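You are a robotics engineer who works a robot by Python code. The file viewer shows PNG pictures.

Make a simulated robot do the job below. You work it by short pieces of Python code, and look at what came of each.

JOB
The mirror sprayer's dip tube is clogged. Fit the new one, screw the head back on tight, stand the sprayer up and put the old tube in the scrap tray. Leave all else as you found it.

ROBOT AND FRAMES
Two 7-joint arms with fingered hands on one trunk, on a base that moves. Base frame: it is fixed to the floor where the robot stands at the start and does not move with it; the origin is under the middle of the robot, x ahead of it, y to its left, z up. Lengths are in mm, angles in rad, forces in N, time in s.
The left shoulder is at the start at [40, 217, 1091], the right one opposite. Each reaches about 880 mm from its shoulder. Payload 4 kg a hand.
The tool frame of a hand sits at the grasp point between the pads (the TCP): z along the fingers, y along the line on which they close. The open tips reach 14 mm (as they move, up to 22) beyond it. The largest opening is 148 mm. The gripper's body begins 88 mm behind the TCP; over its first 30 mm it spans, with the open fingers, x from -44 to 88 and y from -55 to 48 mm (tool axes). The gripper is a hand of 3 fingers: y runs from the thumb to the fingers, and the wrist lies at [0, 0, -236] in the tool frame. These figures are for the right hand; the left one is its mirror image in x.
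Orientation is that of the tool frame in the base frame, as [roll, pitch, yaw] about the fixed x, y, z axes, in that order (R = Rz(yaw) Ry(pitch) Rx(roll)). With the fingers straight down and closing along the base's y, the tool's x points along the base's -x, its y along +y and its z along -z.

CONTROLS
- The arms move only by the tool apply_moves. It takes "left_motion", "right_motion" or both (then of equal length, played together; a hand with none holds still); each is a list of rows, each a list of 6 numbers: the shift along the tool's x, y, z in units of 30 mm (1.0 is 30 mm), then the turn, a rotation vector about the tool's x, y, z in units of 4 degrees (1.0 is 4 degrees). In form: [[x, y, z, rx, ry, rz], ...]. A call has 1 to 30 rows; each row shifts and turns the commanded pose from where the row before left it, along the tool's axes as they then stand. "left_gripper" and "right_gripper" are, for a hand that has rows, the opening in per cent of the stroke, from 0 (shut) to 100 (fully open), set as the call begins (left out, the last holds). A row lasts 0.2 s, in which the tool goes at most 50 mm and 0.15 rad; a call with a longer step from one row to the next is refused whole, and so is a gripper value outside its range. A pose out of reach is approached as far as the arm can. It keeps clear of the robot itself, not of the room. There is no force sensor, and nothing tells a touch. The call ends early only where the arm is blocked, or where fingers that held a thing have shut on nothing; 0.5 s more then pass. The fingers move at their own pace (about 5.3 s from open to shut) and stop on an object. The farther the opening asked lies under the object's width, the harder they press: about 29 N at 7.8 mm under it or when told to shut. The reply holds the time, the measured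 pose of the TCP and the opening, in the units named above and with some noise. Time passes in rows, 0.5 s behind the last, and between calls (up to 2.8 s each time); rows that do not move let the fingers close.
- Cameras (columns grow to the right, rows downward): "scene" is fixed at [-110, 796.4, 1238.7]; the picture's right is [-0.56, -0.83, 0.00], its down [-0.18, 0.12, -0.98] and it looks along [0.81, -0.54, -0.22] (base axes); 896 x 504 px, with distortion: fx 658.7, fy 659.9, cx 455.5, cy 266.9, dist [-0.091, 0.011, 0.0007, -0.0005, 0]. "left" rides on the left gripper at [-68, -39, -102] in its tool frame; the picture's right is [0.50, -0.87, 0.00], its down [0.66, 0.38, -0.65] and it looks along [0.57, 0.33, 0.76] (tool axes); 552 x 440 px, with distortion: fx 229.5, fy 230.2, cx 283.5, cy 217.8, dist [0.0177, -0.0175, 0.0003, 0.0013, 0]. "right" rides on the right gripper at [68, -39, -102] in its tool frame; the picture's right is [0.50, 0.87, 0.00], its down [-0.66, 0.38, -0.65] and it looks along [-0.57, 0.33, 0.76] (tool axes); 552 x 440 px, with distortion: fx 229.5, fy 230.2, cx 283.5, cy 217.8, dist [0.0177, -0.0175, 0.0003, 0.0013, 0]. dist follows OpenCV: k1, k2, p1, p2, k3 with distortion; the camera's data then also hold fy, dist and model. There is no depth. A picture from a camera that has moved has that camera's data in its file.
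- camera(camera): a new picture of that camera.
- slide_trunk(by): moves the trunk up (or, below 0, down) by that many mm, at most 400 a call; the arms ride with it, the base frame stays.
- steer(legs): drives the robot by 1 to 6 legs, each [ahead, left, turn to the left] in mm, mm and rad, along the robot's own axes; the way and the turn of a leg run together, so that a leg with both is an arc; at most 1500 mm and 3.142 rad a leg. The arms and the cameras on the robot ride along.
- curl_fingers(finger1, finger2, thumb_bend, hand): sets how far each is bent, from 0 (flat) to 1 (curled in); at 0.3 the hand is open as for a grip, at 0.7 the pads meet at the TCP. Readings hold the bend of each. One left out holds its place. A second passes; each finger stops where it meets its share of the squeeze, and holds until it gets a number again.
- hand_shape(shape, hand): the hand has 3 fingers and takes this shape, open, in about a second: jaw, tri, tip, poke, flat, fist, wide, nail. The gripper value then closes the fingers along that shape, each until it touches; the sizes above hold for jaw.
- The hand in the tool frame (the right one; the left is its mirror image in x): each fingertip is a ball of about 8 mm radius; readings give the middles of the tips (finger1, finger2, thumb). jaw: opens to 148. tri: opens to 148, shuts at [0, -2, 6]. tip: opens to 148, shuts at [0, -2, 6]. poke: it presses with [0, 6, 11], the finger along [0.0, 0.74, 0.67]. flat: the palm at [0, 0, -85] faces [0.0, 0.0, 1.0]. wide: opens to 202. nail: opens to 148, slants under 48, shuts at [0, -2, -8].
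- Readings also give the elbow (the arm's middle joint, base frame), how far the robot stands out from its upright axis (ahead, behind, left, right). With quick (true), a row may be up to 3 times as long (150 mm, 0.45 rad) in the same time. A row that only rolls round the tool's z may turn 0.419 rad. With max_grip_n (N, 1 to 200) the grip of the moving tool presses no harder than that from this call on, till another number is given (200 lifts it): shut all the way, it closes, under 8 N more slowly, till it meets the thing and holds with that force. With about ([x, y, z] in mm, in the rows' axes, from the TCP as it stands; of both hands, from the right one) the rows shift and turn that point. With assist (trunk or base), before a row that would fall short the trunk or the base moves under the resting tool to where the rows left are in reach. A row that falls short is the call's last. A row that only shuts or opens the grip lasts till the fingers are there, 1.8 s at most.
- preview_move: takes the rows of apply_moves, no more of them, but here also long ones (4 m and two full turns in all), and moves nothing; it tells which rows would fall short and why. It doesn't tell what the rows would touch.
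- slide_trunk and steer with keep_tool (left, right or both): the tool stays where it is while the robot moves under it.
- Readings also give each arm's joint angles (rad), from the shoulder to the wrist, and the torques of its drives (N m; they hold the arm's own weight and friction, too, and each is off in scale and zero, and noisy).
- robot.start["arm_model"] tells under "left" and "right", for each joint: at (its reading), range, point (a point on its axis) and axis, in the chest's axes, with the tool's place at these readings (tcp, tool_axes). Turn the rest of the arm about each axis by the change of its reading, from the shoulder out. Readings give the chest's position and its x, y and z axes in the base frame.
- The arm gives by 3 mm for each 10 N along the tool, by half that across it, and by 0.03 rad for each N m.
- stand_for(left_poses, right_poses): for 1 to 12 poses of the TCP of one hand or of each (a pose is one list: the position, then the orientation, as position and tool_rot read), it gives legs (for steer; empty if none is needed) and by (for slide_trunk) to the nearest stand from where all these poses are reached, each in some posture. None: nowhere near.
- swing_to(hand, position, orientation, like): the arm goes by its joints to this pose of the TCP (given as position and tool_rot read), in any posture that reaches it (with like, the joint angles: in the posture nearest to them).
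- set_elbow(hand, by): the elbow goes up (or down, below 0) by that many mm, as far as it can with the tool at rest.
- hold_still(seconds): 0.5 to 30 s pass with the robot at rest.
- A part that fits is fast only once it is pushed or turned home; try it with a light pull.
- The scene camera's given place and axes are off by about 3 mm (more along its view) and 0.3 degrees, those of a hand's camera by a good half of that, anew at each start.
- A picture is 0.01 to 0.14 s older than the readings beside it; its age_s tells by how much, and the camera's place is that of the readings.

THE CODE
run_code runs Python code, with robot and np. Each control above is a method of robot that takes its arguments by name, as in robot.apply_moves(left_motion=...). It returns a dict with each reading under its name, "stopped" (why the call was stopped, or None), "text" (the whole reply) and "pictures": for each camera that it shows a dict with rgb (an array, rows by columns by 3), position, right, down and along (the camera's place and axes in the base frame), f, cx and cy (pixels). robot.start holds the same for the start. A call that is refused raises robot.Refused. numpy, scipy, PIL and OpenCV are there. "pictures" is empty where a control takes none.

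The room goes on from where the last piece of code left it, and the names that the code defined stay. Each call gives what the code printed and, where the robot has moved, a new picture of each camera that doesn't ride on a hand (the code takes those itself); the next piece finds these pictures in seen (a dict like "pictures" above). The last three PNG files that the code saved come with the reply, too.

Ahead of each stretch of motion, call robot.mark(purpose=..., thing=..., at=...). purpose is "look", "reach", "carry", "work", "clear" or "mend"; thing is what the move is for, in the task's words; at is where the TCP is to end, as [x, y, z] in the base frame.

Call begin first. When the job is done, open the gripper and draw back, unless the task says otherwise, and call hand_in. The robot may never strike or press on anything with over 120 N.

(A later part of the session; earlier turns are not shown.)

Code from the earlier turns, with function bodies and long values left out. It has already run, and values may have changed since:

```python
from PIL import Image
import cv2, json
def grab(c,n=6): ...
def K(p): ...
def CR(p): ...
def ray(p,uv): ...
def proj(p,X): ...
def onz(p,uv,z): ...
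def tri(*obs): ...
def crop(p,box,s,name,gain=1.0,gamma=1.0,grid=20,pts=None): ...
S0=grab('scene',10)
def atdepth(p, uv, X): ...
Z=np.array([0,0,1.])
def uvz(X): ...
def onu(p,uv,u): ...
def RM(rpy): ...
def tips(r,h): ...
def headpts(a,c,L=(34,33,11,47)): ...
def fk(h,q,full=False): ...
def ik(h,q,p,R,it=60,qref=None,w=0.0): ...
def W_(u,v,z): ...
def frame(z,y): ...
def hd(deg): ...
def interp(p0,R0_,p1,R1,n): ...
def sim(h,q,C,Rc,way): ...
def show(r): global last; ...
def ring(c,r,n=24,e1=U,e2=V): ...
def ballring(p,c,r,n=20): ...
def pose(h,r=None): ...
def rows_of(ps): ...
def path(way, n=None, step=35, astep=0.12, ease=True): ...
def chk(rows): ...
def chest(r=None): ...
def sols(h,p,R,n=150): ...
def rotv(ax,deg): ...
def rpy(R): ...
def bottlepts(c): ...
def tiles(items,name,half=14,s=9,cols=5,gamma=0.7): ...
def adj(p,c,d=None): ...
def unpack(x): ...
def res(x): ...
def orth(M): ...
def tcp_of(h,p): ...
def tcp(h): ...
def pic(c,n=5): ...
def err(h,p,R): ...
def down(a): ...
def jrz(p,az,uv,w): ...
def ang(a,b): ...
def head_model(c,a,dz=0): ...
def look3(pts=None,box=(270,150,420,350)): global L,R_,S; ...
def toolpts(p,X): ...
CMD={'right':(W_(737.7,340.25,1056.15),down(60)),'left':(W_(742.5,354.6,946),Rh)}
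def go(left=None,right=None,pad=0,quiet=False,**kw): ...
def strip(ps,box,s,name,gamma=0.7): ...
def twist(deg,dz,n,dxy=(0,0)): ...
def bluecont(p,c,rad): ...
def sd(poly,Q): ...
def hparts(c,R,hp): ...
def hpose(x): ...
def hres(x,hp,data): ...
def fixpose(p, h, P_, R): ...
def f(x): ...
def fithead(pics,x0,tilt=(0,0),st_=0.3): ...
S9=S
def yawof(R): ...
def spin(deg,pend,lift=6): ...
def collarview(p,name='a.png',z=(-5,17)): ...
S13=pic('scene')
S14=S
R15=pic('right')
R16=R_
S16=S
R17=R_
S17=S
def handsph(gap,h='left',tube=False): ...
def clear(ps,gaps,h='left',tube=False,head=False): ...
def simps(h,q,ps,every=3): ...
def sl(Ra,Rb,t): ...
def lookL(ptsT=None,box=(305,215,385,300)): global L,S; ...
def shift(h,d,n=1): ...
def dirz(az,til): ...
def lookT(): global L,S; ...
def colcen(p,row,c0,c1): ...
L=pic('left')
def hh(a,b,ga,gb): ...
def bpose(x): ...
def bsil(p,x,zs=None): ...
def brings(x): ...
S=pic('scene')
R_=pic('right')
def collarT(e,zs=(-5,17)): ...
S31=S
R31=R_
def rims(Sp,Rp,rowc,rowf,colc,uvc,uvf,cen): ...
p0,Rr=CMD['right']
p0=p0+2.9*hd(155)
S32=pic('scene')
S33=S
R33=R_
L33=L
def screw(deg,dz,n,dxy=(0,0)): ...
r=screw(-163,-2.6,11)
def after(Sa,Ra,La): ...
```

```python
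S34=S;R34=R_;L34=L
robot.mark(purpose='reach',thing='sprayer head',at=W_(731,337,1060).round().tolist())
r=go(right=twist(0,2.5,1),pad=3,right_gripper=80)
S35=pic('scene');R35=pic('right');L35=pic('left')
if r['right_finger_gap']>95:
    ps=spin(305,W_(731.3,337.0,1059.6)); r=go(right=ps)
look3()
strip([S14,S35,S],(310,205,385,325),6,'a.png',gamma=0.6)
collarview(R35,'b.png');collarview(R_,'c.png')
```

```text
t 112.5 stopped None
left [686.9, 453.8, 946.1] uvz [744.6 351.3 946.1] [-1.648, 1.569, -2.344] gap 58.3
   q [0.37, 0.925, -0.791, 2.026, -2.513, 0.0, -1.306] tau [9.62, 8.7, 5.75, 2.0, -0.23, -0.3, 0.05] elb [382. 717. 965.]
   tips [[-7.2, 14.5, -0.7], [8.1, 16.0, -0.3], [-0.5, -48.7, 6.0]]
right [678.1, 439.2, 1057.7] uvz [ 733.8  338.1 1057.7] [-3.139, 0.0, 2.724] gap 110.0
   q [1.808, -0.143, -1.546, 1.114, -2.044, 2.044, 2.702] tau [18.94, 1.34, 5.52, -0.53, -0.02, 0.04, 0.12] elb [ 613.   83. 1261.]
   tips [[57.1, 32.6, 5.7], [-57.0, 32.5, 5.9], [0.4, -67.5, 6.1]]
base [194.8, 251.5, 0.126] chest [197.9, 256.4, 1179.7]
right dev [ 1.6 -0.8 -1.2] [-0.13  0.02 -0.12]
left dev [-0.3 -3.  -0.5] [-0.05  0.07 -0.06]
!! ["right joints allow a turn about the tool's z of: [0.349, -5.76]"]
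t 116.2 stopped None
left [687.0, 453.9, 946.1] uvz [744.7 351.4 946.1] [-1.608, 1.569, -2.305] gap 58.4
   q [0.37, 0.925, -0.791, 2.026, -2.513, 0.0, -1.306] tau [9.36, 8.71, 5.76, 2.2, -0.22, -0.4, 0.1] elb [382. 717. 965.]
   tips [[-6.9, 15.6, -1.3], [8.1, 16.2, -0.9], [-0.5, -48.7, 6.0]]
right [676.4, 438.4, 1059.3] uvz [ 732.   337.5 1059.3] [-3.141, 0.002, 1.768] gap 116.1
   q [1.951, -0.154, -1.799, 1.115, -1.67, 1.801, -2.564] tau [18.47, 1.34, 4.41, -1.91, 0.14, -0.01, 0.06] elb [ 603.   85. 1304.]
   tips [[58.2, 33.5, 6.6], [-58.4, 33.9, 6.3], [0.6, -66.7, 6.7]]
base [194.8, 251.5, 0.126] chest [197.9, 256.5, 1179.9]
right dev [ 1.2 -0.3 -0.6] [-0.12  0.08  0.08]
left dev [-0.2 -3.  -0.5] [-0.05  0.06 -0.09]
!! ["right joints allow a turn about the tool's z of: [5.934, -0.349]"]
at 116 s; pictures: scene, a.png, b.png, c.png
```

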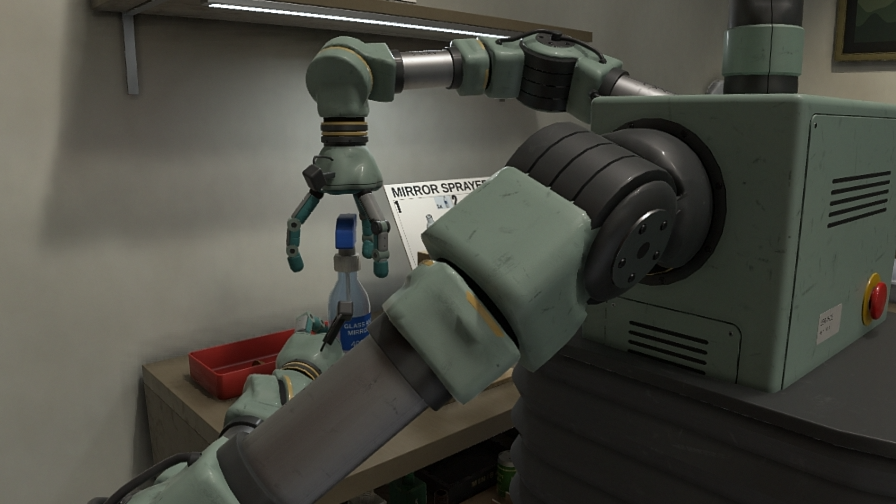

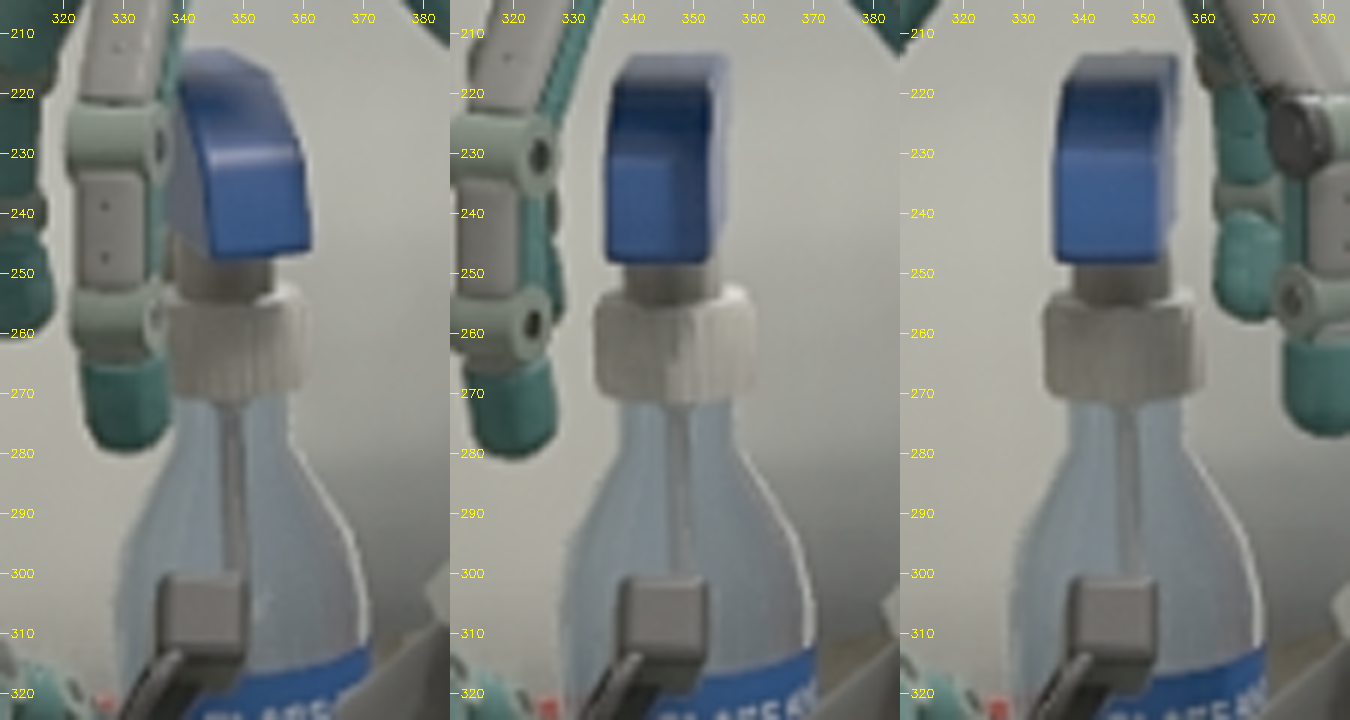

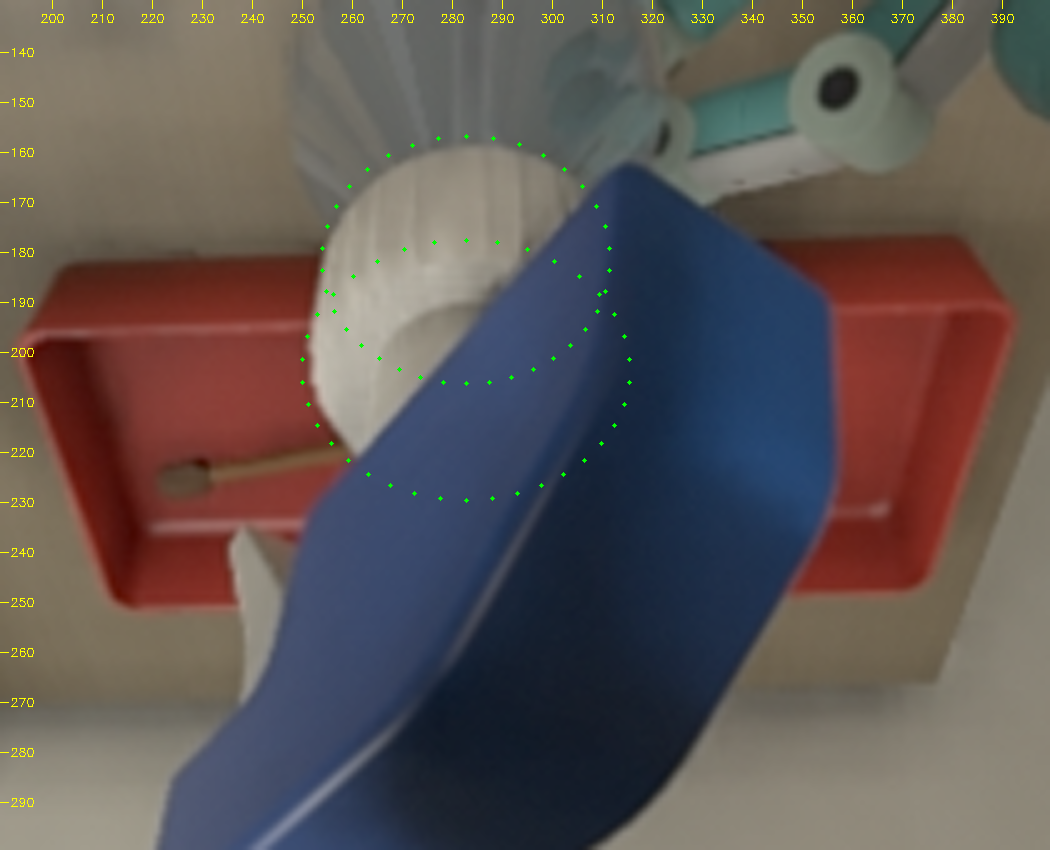

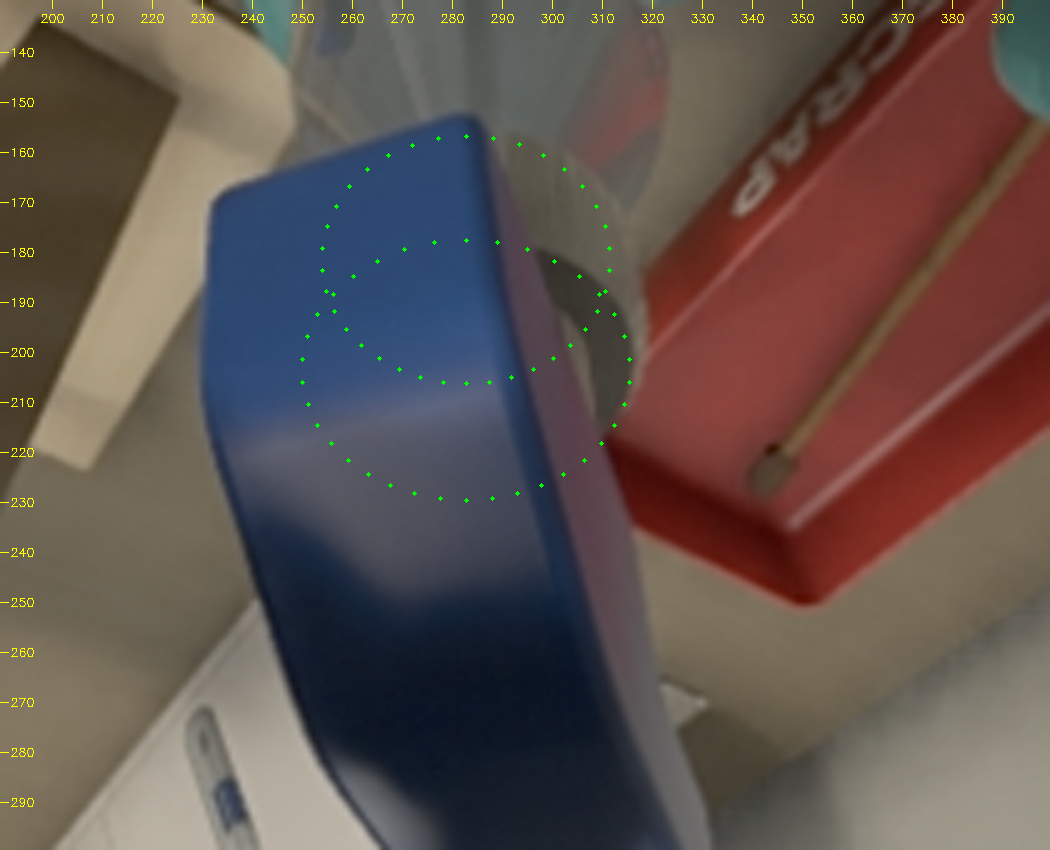

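```python
S36=S;R36=R_;L36=L
a_,b_=uvz(onz(R36,(284,151.5),1080)),uvz(onz(R36,(232,168.5),1080)); print(np.degrees(np.arctan2(*(a_-b_)[1::-1]))-90)
p0,Rr=CMD['right']
r=go(right=[CMD['right'],(p0+2.8*hd(33),rotv(Z,-8.3)@Rr)],pad=16,right_gripper=0)
R37=pic('right');L37=pic('left');S37=pic('scene')
def ecc(r):
    t=np.array(r['right_fingertips'])[:,:2]; e=np.array([[.866,.5],[-.866,.5],[0,-1]]); return np.r_[(2/3)*((t*e).sum(1)[:,None]*e).sum(0),0]
print(ecc(r)); ECC=0.5*ecc(r)+0.5*np.array([-0.2,-1.6,0])
if 30<r['right_finger_gap']<37.5:
    robot.mark(purpose='work',thing='sprayer head',at=W_(732,338,1056).round().tolist())
    r=screw(-298,-4.2,17)
after(S36,R37,L37)
```

```text
-37.76704882285148
t 120.2 stopped None
left [686.9, 454.0, 946.1] uvz [744.6 351.5 946.1] [-1.494, 1.566, -2.191] gap 58.4
   q [0.372, 0.925, -0.792, 2.026, -2.512, -0.002, -1.306] tau [9.72, 8.71, 5.09, 2.02, -0.15, -0.43, 0.14] elb [382. 717. 965.]
   tips [[-6.9, 15.6, -1.3], [8.1, 16.2, -0.9], [-0.5, -48.7, 6.0]]
right [678.3, 439.5, 1057.5] uvz [ 734.   338.3 1057.5] [-3.137, 0.002, 1.628] gap 32.2
   q [1.948, -0.161, -1.801, 1.1, -1.672, 1.806, -2.435] tau [18.59, 3.5, 5.02, -1.96, 0.04, -0.14, 0.13] elb [ 601.   90. 1307.]
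   tips [[18.2, 11.7, 5.1], [-17.2, 9.8, 5.4], [-0.3, -23.3, 5.0]]
base [194.8, 251.5, 0.126] chest [199.4, 257.8, 1178.6]
right dev [-0.2 -0.9 -1.4] [-0.1   0.25  0.37]
left dev [-0.5 -2.7 -0.5] [-0.18  0.14 -0.16]
!! ["right joints allow a turn about the tool's z of: [5.585, -0.524]"]
[ 1.048 -1.731  0.   ]
t 124.1 stopped None
left [686.5, 453.9, 946.1] uvz [744.2 351.4 946.1] [-1.591, 1.569, -2.29] gap 58.3
   q [0.375, 0.927, -0.798, 2.025, -2.51, -0.007, -1.304] tau [9.27, 8.68, 5.6, 2.06, -0.15, -0.39, 0.14] elb [378. 714. 969.]
   tips [[-6.9, 15.6, -1.3], [8.1, 16.2, -0.9], [-0.5, -48.7, 6.0]]
right [678.4, 443.7, 1055.3] uvz [ 734.7  342.5 1055.3] [-3.137, -0.003, 2.706] gap 31.7
   q [1.787, -0.154, -1.527, 1.093, -2.084, 2.068, 2.7] tau [17.41, 0.17, 4.78, -0.65, 0.2, 0.17, 0.27] elb [ 614.   88. 1257.]
   tips [[18.2, 11.7, 5.1], [-17.2, 9.8, 5.4], [-0.3, -23.3, 5.0]]
base [194.9, 251.5, 0.126] chest [197.5, 256.1, 1181.2]
right dev [ 0.6  0.9 -0.4] [-0.12  0.24  0.15]
left dev [-0.9 -2.7 -0.5] [-0.09  0.07 -0.26]
!! ["right joints allow a turn about the tool's z of: [0.349, -5.76]"]
at 124 s; pictures: scene, a.png, b.png, c.png
```

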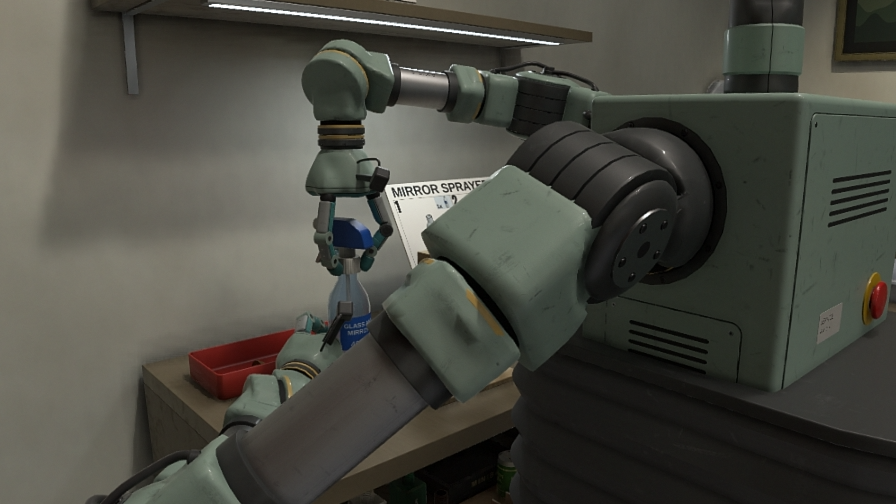

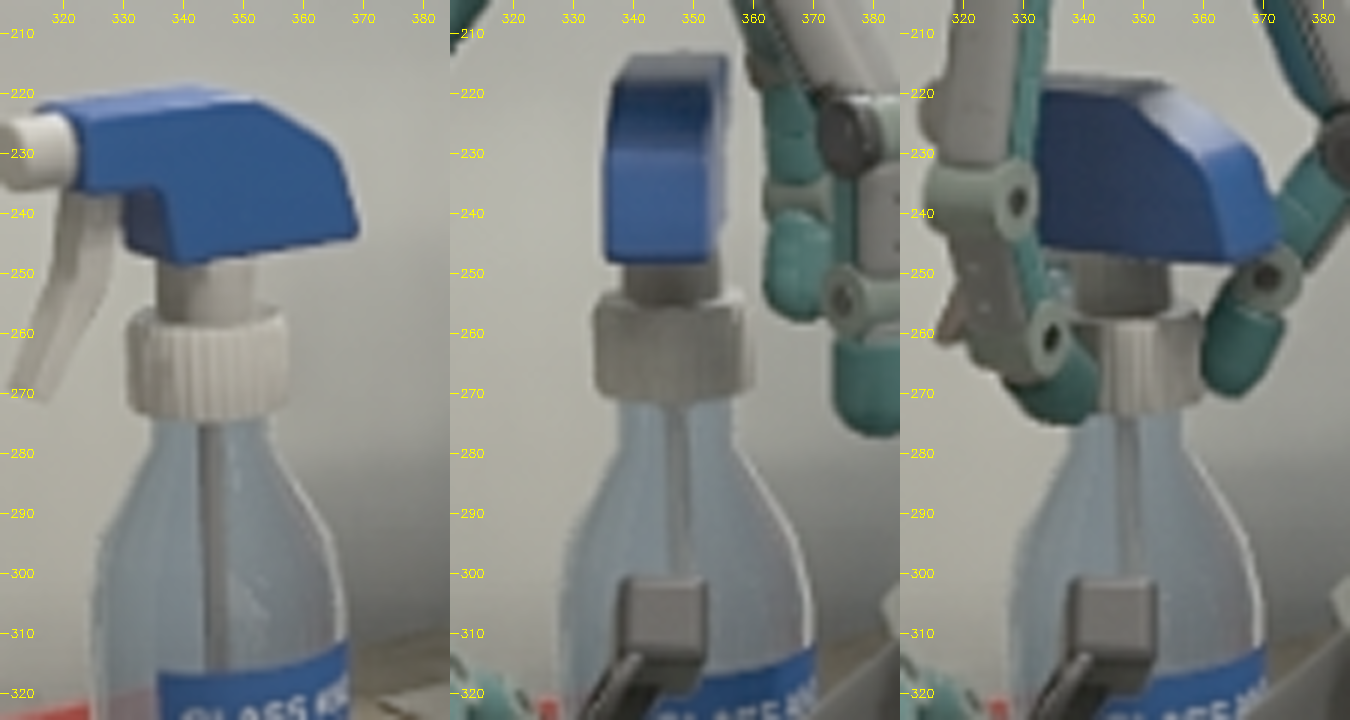

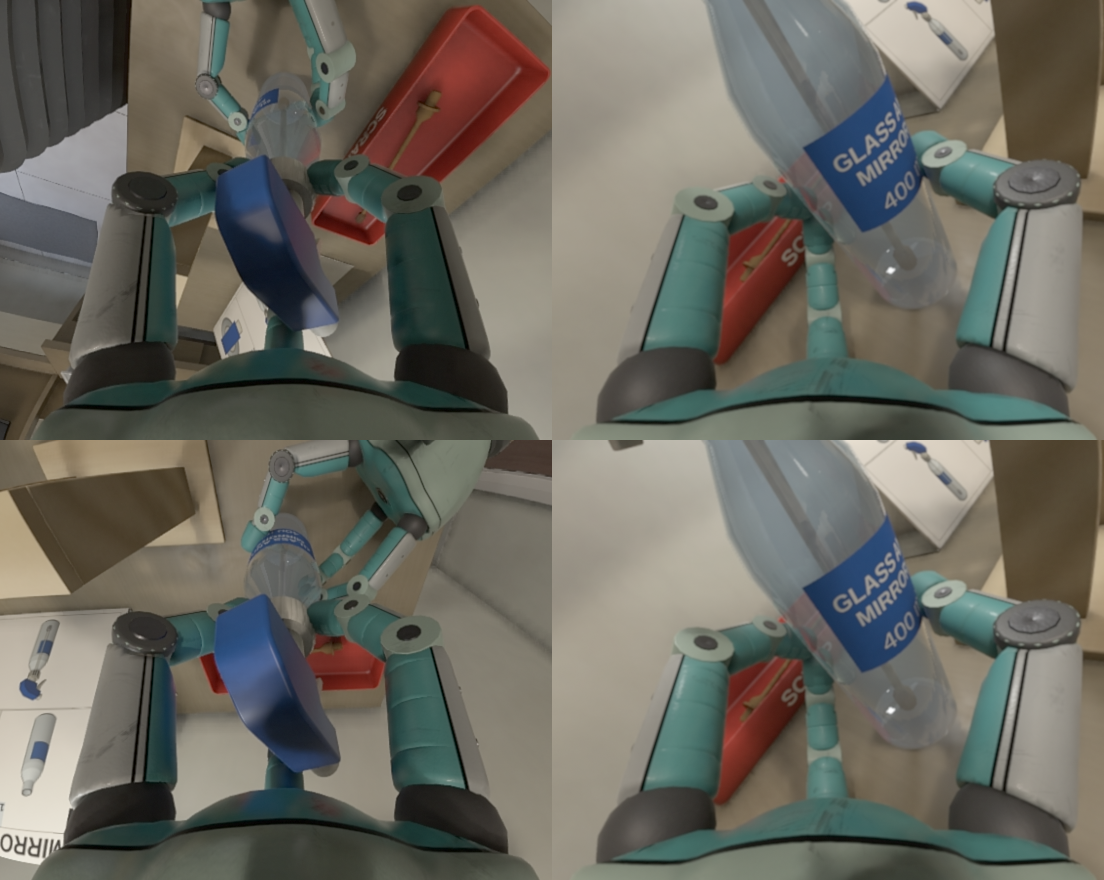

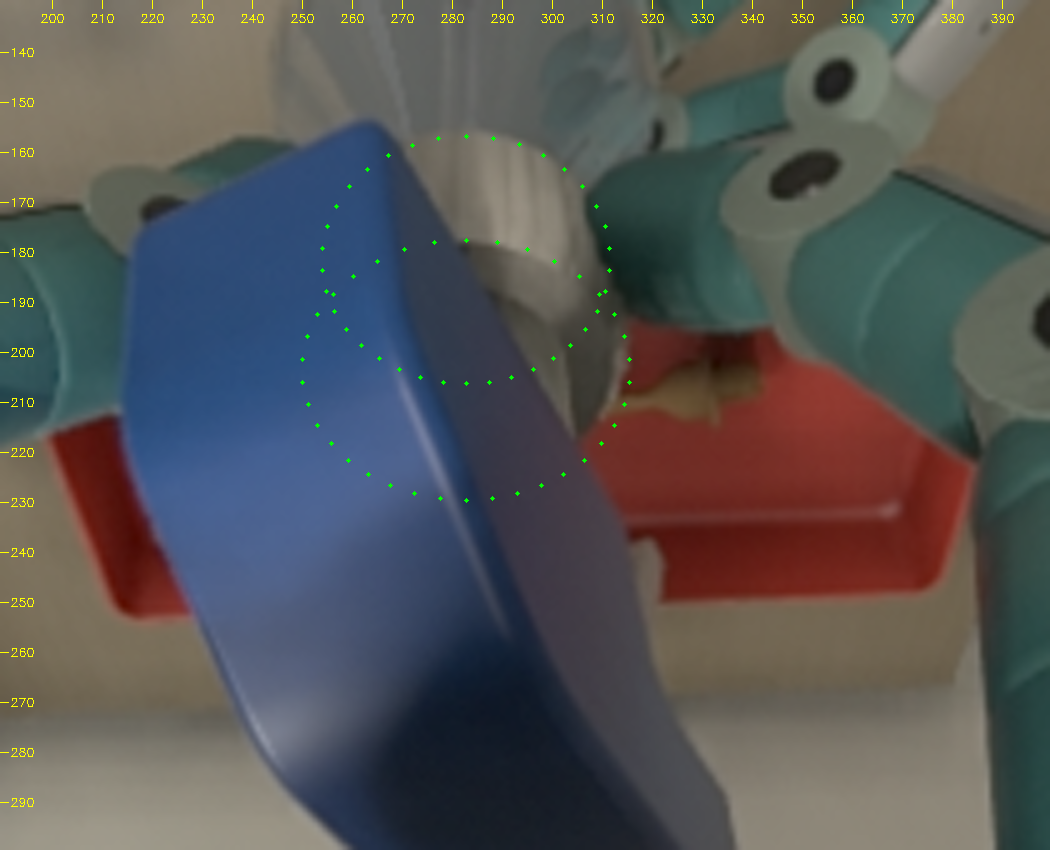

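```python
S38=S;R38=R_;L38=L
robot.mark(purpose='reach',thing='sprayer head',at=W_(734,339,1058).round().tolist())
r=go(right=twist(0,1.0,1),pad=3,right_gripper=80)
S39=pic('scene');R39=pic('right')
if r['right_finger_gap']>95:
    ps=spin(300,W_(733.6,338.7,1057.3)); r=go(right=ps)
look3(); S=pic('scene',12)
strip([S0,S9,S],(310,205,385,325),6,'a.png',gamma=0.6)
collarview(R39,'b.png');collarview(R_,'c.png')
def edge(p,cols,r0,r1):
    a=p['rgb'][r0:r1][:,cols].mean(1); v=a[-2:].mean(0)-a[:2].mean(0); t=np.clip((a-a[:2].mean(0))@v/(v@v),0,1); return r1-0.5-t.sum()
def edgeb(p,cols,r0,r1):
    a=p['rgb'][r0:r1][:,cols].mean(1); a=a[:,2]-a[:,0]; t=np.clip((a-a[:2].mean())/(a[-2:].mean()-a[:2].mean()),0,1); return r1-0.5-t.sum()
def height(p,c):
    c=int(round(c)); cb=edgeb(p,[c-6,c-5,c-4,c+4,c+5,c+6],267,279); lt=edgeb(p,[c+9,c+10,c+11,c+12],310,320); return round(cb,2),round(lt,2),round(lt-cb,2)
for nm,p,c in [('0',S0,344.5),('315',S9,347.7),('611',S13,347.8),('S36',S36,347.2),('now',S,347.2)]: print(nm,height(p,c))
```

```text
t 125.4 stopped None
left [686.9, 453.9, 946.1] uvz [744.6 351.4 946.1] [-1.588, 1.57, -2.285] gap 58.3
   q [0.37, 0.923, -0.792, 2.025, -2.513, -0.002, -1.306] tau [9.35, 8.16, 5.86, 2.08, -0.18, -0.41, 0.12] elb [379. 719. 968.]
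   tips [[-6.9, 15.6, -1.3], [8.1, 16.2, -0.9], [-0.5, -48.7, 6.0]]
right [676.5, 441.7, 1055.9] uvz [ 732.5  340.8 1055.9] [-3.137, -0.001, 2.709] gap 105.7
   q [1.789, -0.15, -1.525, 1.101, -2.084, 2.068, 2.702] tau [19.07, 0.96, 5.11, -0.32, 0.0, 0.11, -0.01] elb [ 613.   86. 1259.]
   tips [[54.3, 30.9, 5.6], [-54.0, 30.5, 5.6], [0.5, -65.4, 5.5]]
base [194.8, 251.5, 0.126] chest [197.7, 256.3, 1181.2]
right dev [-0.8 -0.3 -0.3] [-0.15  0.2   0.32]
left dev [-0.6 -2.8 -0.5] [-0.08  0.06 -0.14]
!! ["right joints allow a turn about the tool's z of: [0.349, -5.76]"]
t 129.1 stopped None
left [687.0, 453.9, 946.1] uvz [744.7 351.4 946.1] [-1.529, 1.569, -2.226] gap 58.3
   q [0.372, 0.925, -0.791, 2.028, -2.513, 0.0, -1.306] tau [9.56, 8.67, 5.6, 2.36, -0.19, -0.4, 0.15] elb [379. 719. 968.]
   tips [[-6.9, 15.6, -1.3], [8.1, 16.2, -0.9], [-0.5, -48.7, 6.0]]
right [678.3, 441.6, 1056.6] uvz [ 734.3  340.4 1056.6] [-3.139, 0.002, 1.664] gap 115.2
   q [1.944, -0.166, -1.805, 1.096, -1.67, 1.799, -2.466] tau [17.94, 2.14, 4.55, -2.61, 0.0, 0.0, 0.1] elb [ 602.   91. 1300.]
   tips [[57.6, 34.4, 6.7], [-58.1, 33.3, 6.4], [0.3, -67.0, 5.3]]
base [194.8, 251.5, 0.126] chest [197.3, 256.3, 1179.5]
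right dev [ 0.2  0.7 -1.6] [-0.11  0.15  0.41]
left dev [-0.5 -2.8 -0.5] [-0.11  0.08 -0.14]
!! ["right joints allow a turn about the tool's z of: [5.585, -0.524]"]
0 (np.float64(274.41), np.float64(315.76), np.float64(41.35))
315 (np.float64(272.57), np.float64(315.96), np.float64(43.39))
611 (np.float64(271.01), np.float64(316.09), np.float64(45.08))
S36 (np.float64(271.66), np.float64(316.47), np.float64(44.81))
now (np.float64(273.49), np.float64(316.34), np.float64(42.85))
at 129 s; pictures: scene, a.png, b.png, c.png
```

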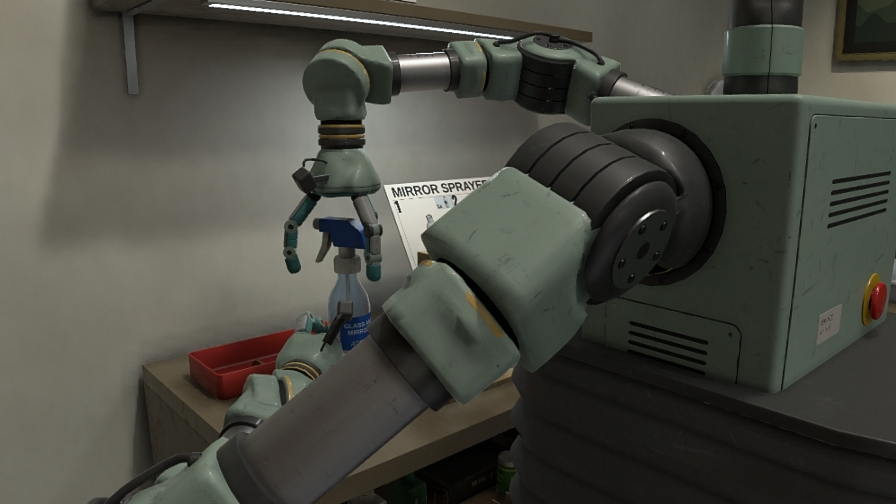

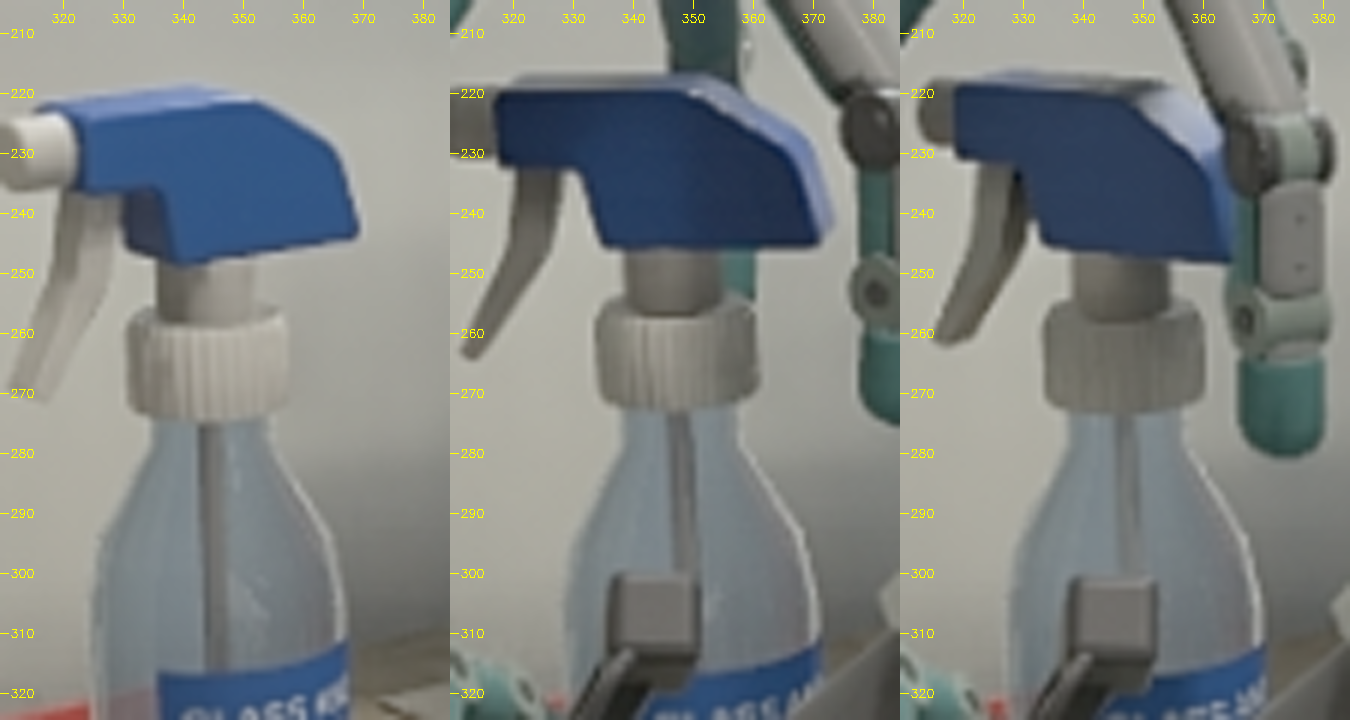

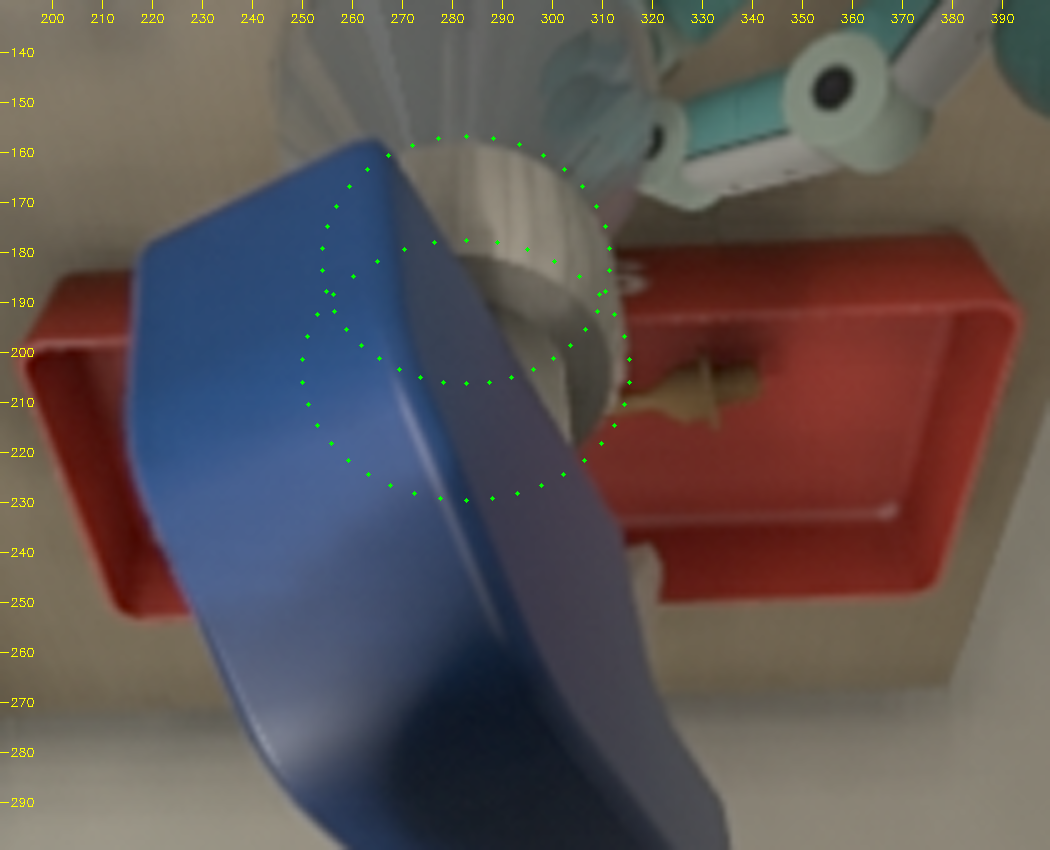

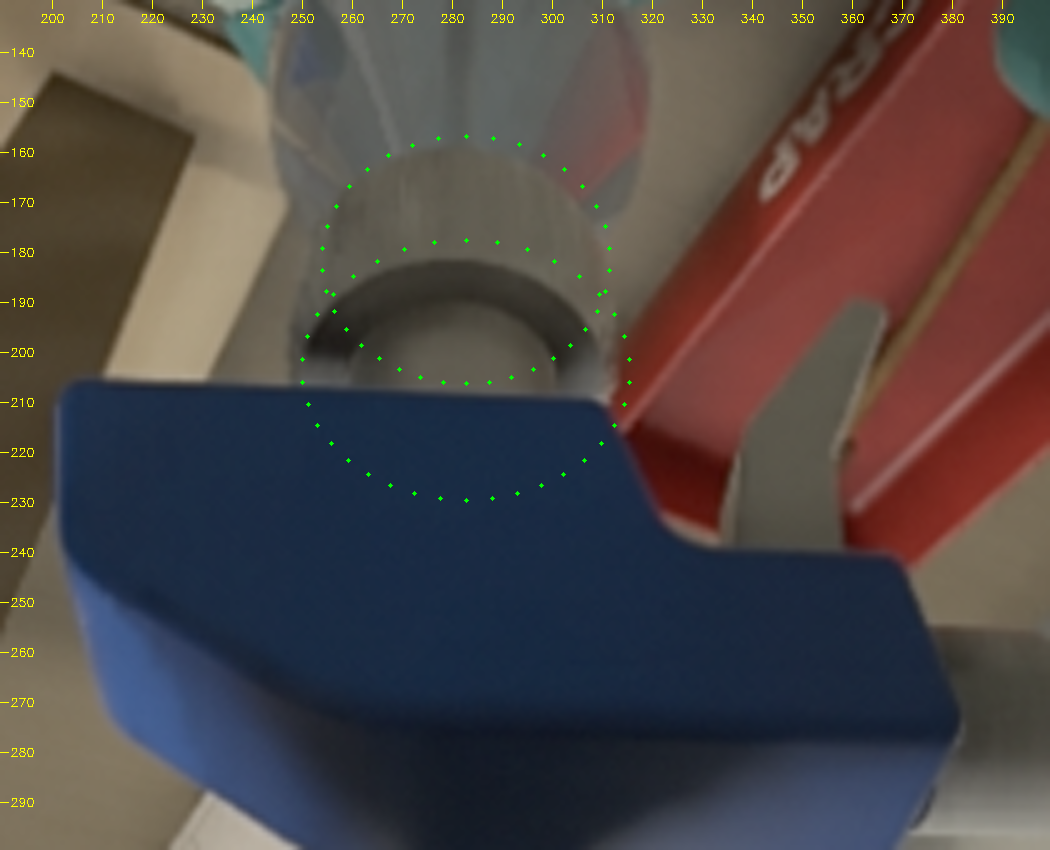

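```python
S40=S;R40=R_;L40=L
r=go(right=shift('right',1.3*hd(-63)+0.8*Z),pad=16,right_gripper=0)
R41=pic('right');L41=pic('left')
print(ecc(r)); ECC=0.5*ecc(r)+0.5*np.array([-0.2,-1.6,0])
def slope(p):
    a=p['rgb']; m=(a[...,2]-a[...,0])/(a.sum(2)+10); ys=[];xs=np.arange(250,300,2)
    for x in xs:
        col=m[180:235,x]; ys.append(180+np.argmax(col>0.08))
    return np.degrees(np.arctan(np.polyfit(xs,ys,1)[0]/0.78)).round(1)
def label(p):
    a=p['rgb']; m=((a[...,2]>1.6*a[...,0])&(a[...,2]>1.3*a[...,1])); m[:60]=0; m[250:]=0; m[:,:220]=0; m[:,385:]=0
    y,x=np.nonzero(cv2.morphologyEx(m.astype(np.uint8),cv2.MORPH_OPEN,np.ones((3,3)))); return round(np.percentile(x*0.83-y*0.56,1),1)
print('start',slope(R41),label(L41))
if 30<r['right_finger_gap']<37.5:
    robot.mark(purpose='work',thing='sprayer head',at=W_(734,339,1055).round().tolist())
    r=screw(-205,-2.4,12); tot=205
    while tot<300:
        sl_=slope(pic('right',2))-slope(R41); lb=label(pic('left',2))-label(L41); tq=r['right_joint torques'][6]
        print('== turned',tot,'tq',tq,'lag',sl_,'label',lb)
        if tq>0.36 or abs(sl_)>5 or abs(lb)>5: break
        r=screw(-20,-0.17,2); tot+=20
after(S40,R41,L41)
```

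```text
t 133.0 stopped None
left [686.7, 453.6, 946.2] uvz [744.3 351.1 946.2] [1.898, 1.569, 1.198] gap 58.4
   q [0.368, 0.923, -0.787, 2.028, -2.515, 0.003, -1.307] tau [9.21, 8.54, 6.0, 1.52, -0.19, 0.02, 0.15] elb [381. 715. 967.]
   tips [[-6.9, 15.6, -1.3], [8.1, 16.2, -0.9], [-0.5, -48.7, 6.0]]
right [681.2, 439.8, 1057.0] uvz [ 736.9  338.2 1057. ] [3.139, 0.0, 1.659] gap 35.9
   q [1.946, -0.164, -1.806, 1.093, -1.672, 1.799, -2.468] tau [18.81, 2.03, 5.24, -2.01, 0.53, 0.44, 0.02] elb [ 600.   87. 1304.]
   tips [[16.8, 9.0, 4.4], [-16.6, 10.1, 5.1], [0.3, -28.2, 5.5]]
base [194.8, 251.5, 0.126] chest [197.3, 256.3, 1179.5]
right dev [ 2.6  0.8 -1.3] [-0.08 -0.1   0.14]
left dev [-0.8 -3.  -0.3] [-0.   -0.02 -0.22]
!! ["right joints allow a turn about the tool's z of: [5.585, -0.524]"]
[-0.218 -5.975  0.   ]
start 2.8 128.0
t 136.7 stopped None
left [686.8, 453.5, 946.4] uvz [744.4 351.  946.4] [-1.185, 1.569, -1.885] gap 58.4
   q [0.374, 0.927, -0.792, 2.03, -2.512, 0.0, -1.306] tau [8.76, 8.48, 5.51, 1.53, -0.23, 0.19, 0.08] elb [381. 720. 969.]
   tips [[-6.9, 15.6, -1.3], [8.1, 16.2, -0.9], [-0.5, -48.7, 6.0]]
right [671.2, 439.6, 1054.9] uvz [ 727.   339.5 1054.9] [3.139, 0.005, -1.914] gap 36.9
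   q [1.859, -0.131, -1.642, 1.155, -1.89, 1.922, 1.129] tau [20.64, 3.06, 6.26, -1.18, 0.12, 0.3, 0.23] elb [ 610.   78. 1279.]
   tips [[15.0, 9.1, 4.1], [-15.9, 9.8, 3.8], [0.4, -27.3, 4.0]]
base [194.8, 251.5, 0.126] chest [197.5, 256.4, 1179.0]
right dev [ 0.4  0.6 -1.2] [ 0.34 -0.04  0.48]
left dev [-0.7 -3.1 -0.1] [-0.1   0.03 -0.29]
!! ["right joints allow a turn about the tool's z of: [2.269, -4.014]"]
== turned 205 tq 0.23 lag -3.3 label -0.7999999999999972
t 137.5 stopped None
left [686.8, 453.3, 946.5] uvz [744.4 350.8 946.5] [2.297, 1.57, 1.6] gap 58.4
   q [0.374, 0.927, -0.792, 2.03, -2.513, 0.0, -1.306] tau [8.86, 8.9, 5.48, 1.25, -0.14, 0.05, 0.15] elb [381. 720. 969.]
   tips [[-6.9, 15.6, -1.3], [8.1, 16.2, -0.9], [-0.5, -48.7, 6.0]]
right [672.3, 441.7, 1054.1] uvz [ 728.4  341.4 1054.1] [3.138, 0.001, -2.269] gap 36.9
   q [1.848, -0.138, -1.627, 1.14, -1.915, 1.944, 1.471] tau [20.21, 1.84, 6.27, -1.07, 0.11, 0.45, 0.24] elb [ 609.   80. 1276.]
   tips [[15.0, 9.1, 4.1], [-16.9, 10.7, 5.0], [0.4, -27.3, 4.0]]
base [194.9, 251.5, 0.126] chest [197.6, 256.3, 1179.0]
right dev [ 0.4  0.3 -2.1] [0.22 0.08 0.07]
left dev [-0.7 -3.3 -0.1] [-0.02 -0.   -0.21]
!! ["right joints allow a turn about the tool's z of: [1.92, -4.363]"]
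== turned 225 tq 0.24 lag -3.4 label -0.7000000000000028
t 138.5 stopped None
left [686.0, 453.2, 947.5] uvz [743.6 350.8 947.5] [-0.135, 1.57, -0.835] gap 58.4
   q [0.375, 0.927, -0.792, 2.03, -2.512, 0.0, -1.306] tau [8.42, 9.23, 4.82, 1.02, -0.17, 0.37, 0.13] elb [381. 720. 969.]
   tips [[-6.9, 15.6, -1.3], [8.1, 16.2, -0.9], [-0.5, -48.7, 6.0]]
right [672.8, 442.4, 1054.3] uvz [ 729.   342.  1054.3] [3.136, -0.001, -2.615] gap 36.9
   q [1.838, -0.141, -1.606, 1.133, -1.944, 1.963, 1.808] tau [20.86, 2.52, 6.22, -0.57, 0.18, 0.39, 0.3] elb [ 611.   82. 1274.]
   tips [[15.0, 9.1, 4.1], [-16.9, 9.9, 5.0], [0.4, -27.3, 4.0]]
base [194.9, 251.5, 0.126] chest [197.5, 256.4, 1179.0]
right dev [ 0.5  1.  -1. ] [0.29 0.1  0.26]
left dev [-0.7 -2.8  0.6] [-0.05 -0.07 -0.28]
!! ["right joints allow a turn about the tool's z of: [1.571, -4.712]"]
== turned 245 tq 0.3 lag -4.699999999999999 label -0.5999999999999943
t 139.3 stopped None
left [686.0, 452.8, 947.1] uvz [743.5 350.4 947.1] [-0.627, 1.57, -1.326] gap 58.4
   q [0.375, 0.927, -0.794, 2.03, -2.512, 0.0, -1.306] tau [9.44, 9.53, 5.01, 0.84, -0.11, 0.05, 0.2] elb [381. 720. 969.]
   tips [[-6.9, 15.6, -1.3], [8.1, 16.2, -0.9], [-0.5, -48.7, 6.0]]
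right [674.7, 442.1, 1055.0] uvz [ 730.8  341.4 1055. ] [3.134, -0.001, -2.962] gap 37.0
   q [1.824, -0.145, -1.588, 1.117, -1.974, 1.986, 2.133] tau [19.89, 2.68, 6.68, -0.6, 0.14, 0.48, 0.27] elb [ 612.   83. 1271.]
   tips [[15.0, 9.1, 4.1], [-17.4, 8.3, 5.2], [0.4, -27.3, 4.0]]
base [194.9, 251.5, 0.126] chest [197.6, 256.3, 1179.0]
right dev [ 0.6 -0.2 -0.5] [0.42 0.13 0.47]
left dev [-0.8 -3.2  0.2] [-0.03 -0.03 -0.27]
!! ["right joints allow a turn about the tool's z of: [1.222, -5.061]"]
== turned 265 tq 0.27 lag -2.8 label -0.9000000000000057
t 140.2 stopped None
left [685.0, 452.8, 946.4] uvz [742.5 350.6 946.4] [0.862, 1.568, 0.154] gap 58.1
   q [0.387, 0.932, -0.813, 2.025, -2.508, -0.014, -1.3] tau [9.14, 9.98, 5.15, 0.0, 0.01, 0.35, 0.25] elb [383. 716. 969.]
   tips [[-6.9, 15.6, -1.3], [6.2, 15.5, -1.0], [-0.4, -48.3, 4.8]]
right [675.5, 441.4, 1055.6] uvz [ 731.5  340.6 1055.6] [-3.139, 0.0, 2.978] gap 36.9
   q [1.798, -0.147, -1.543, 1.114, -2.054, 2.044, 2.454] tau [21.32, 2.83, 6.02, -0.77, 0.12, 0.71, 0.46] elb [ 614.   85. 1261.]
   tips [[16.2, 8.0, 4.0], [-15.4, 10.5, 4.0], [0.4, -27.3, 4.0]]
base [194.9, 251.5, 0.126] chest [197.5, 256.5, 1180.0]
right dev [-0.1 -0.7  0.6] [-0.15  0.04  0.71]
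left dev [-1.5 -3.9 -0.1] [-0.   -0.15 -0.78]
!! ["right joints allow a turn about the tool's z of: [0.873, -5.411]"]
== turned 285 tq 0.46 lag -6.8 label -2.5
at 140 s; pictures: scene, a.png, b.png, c.png
```

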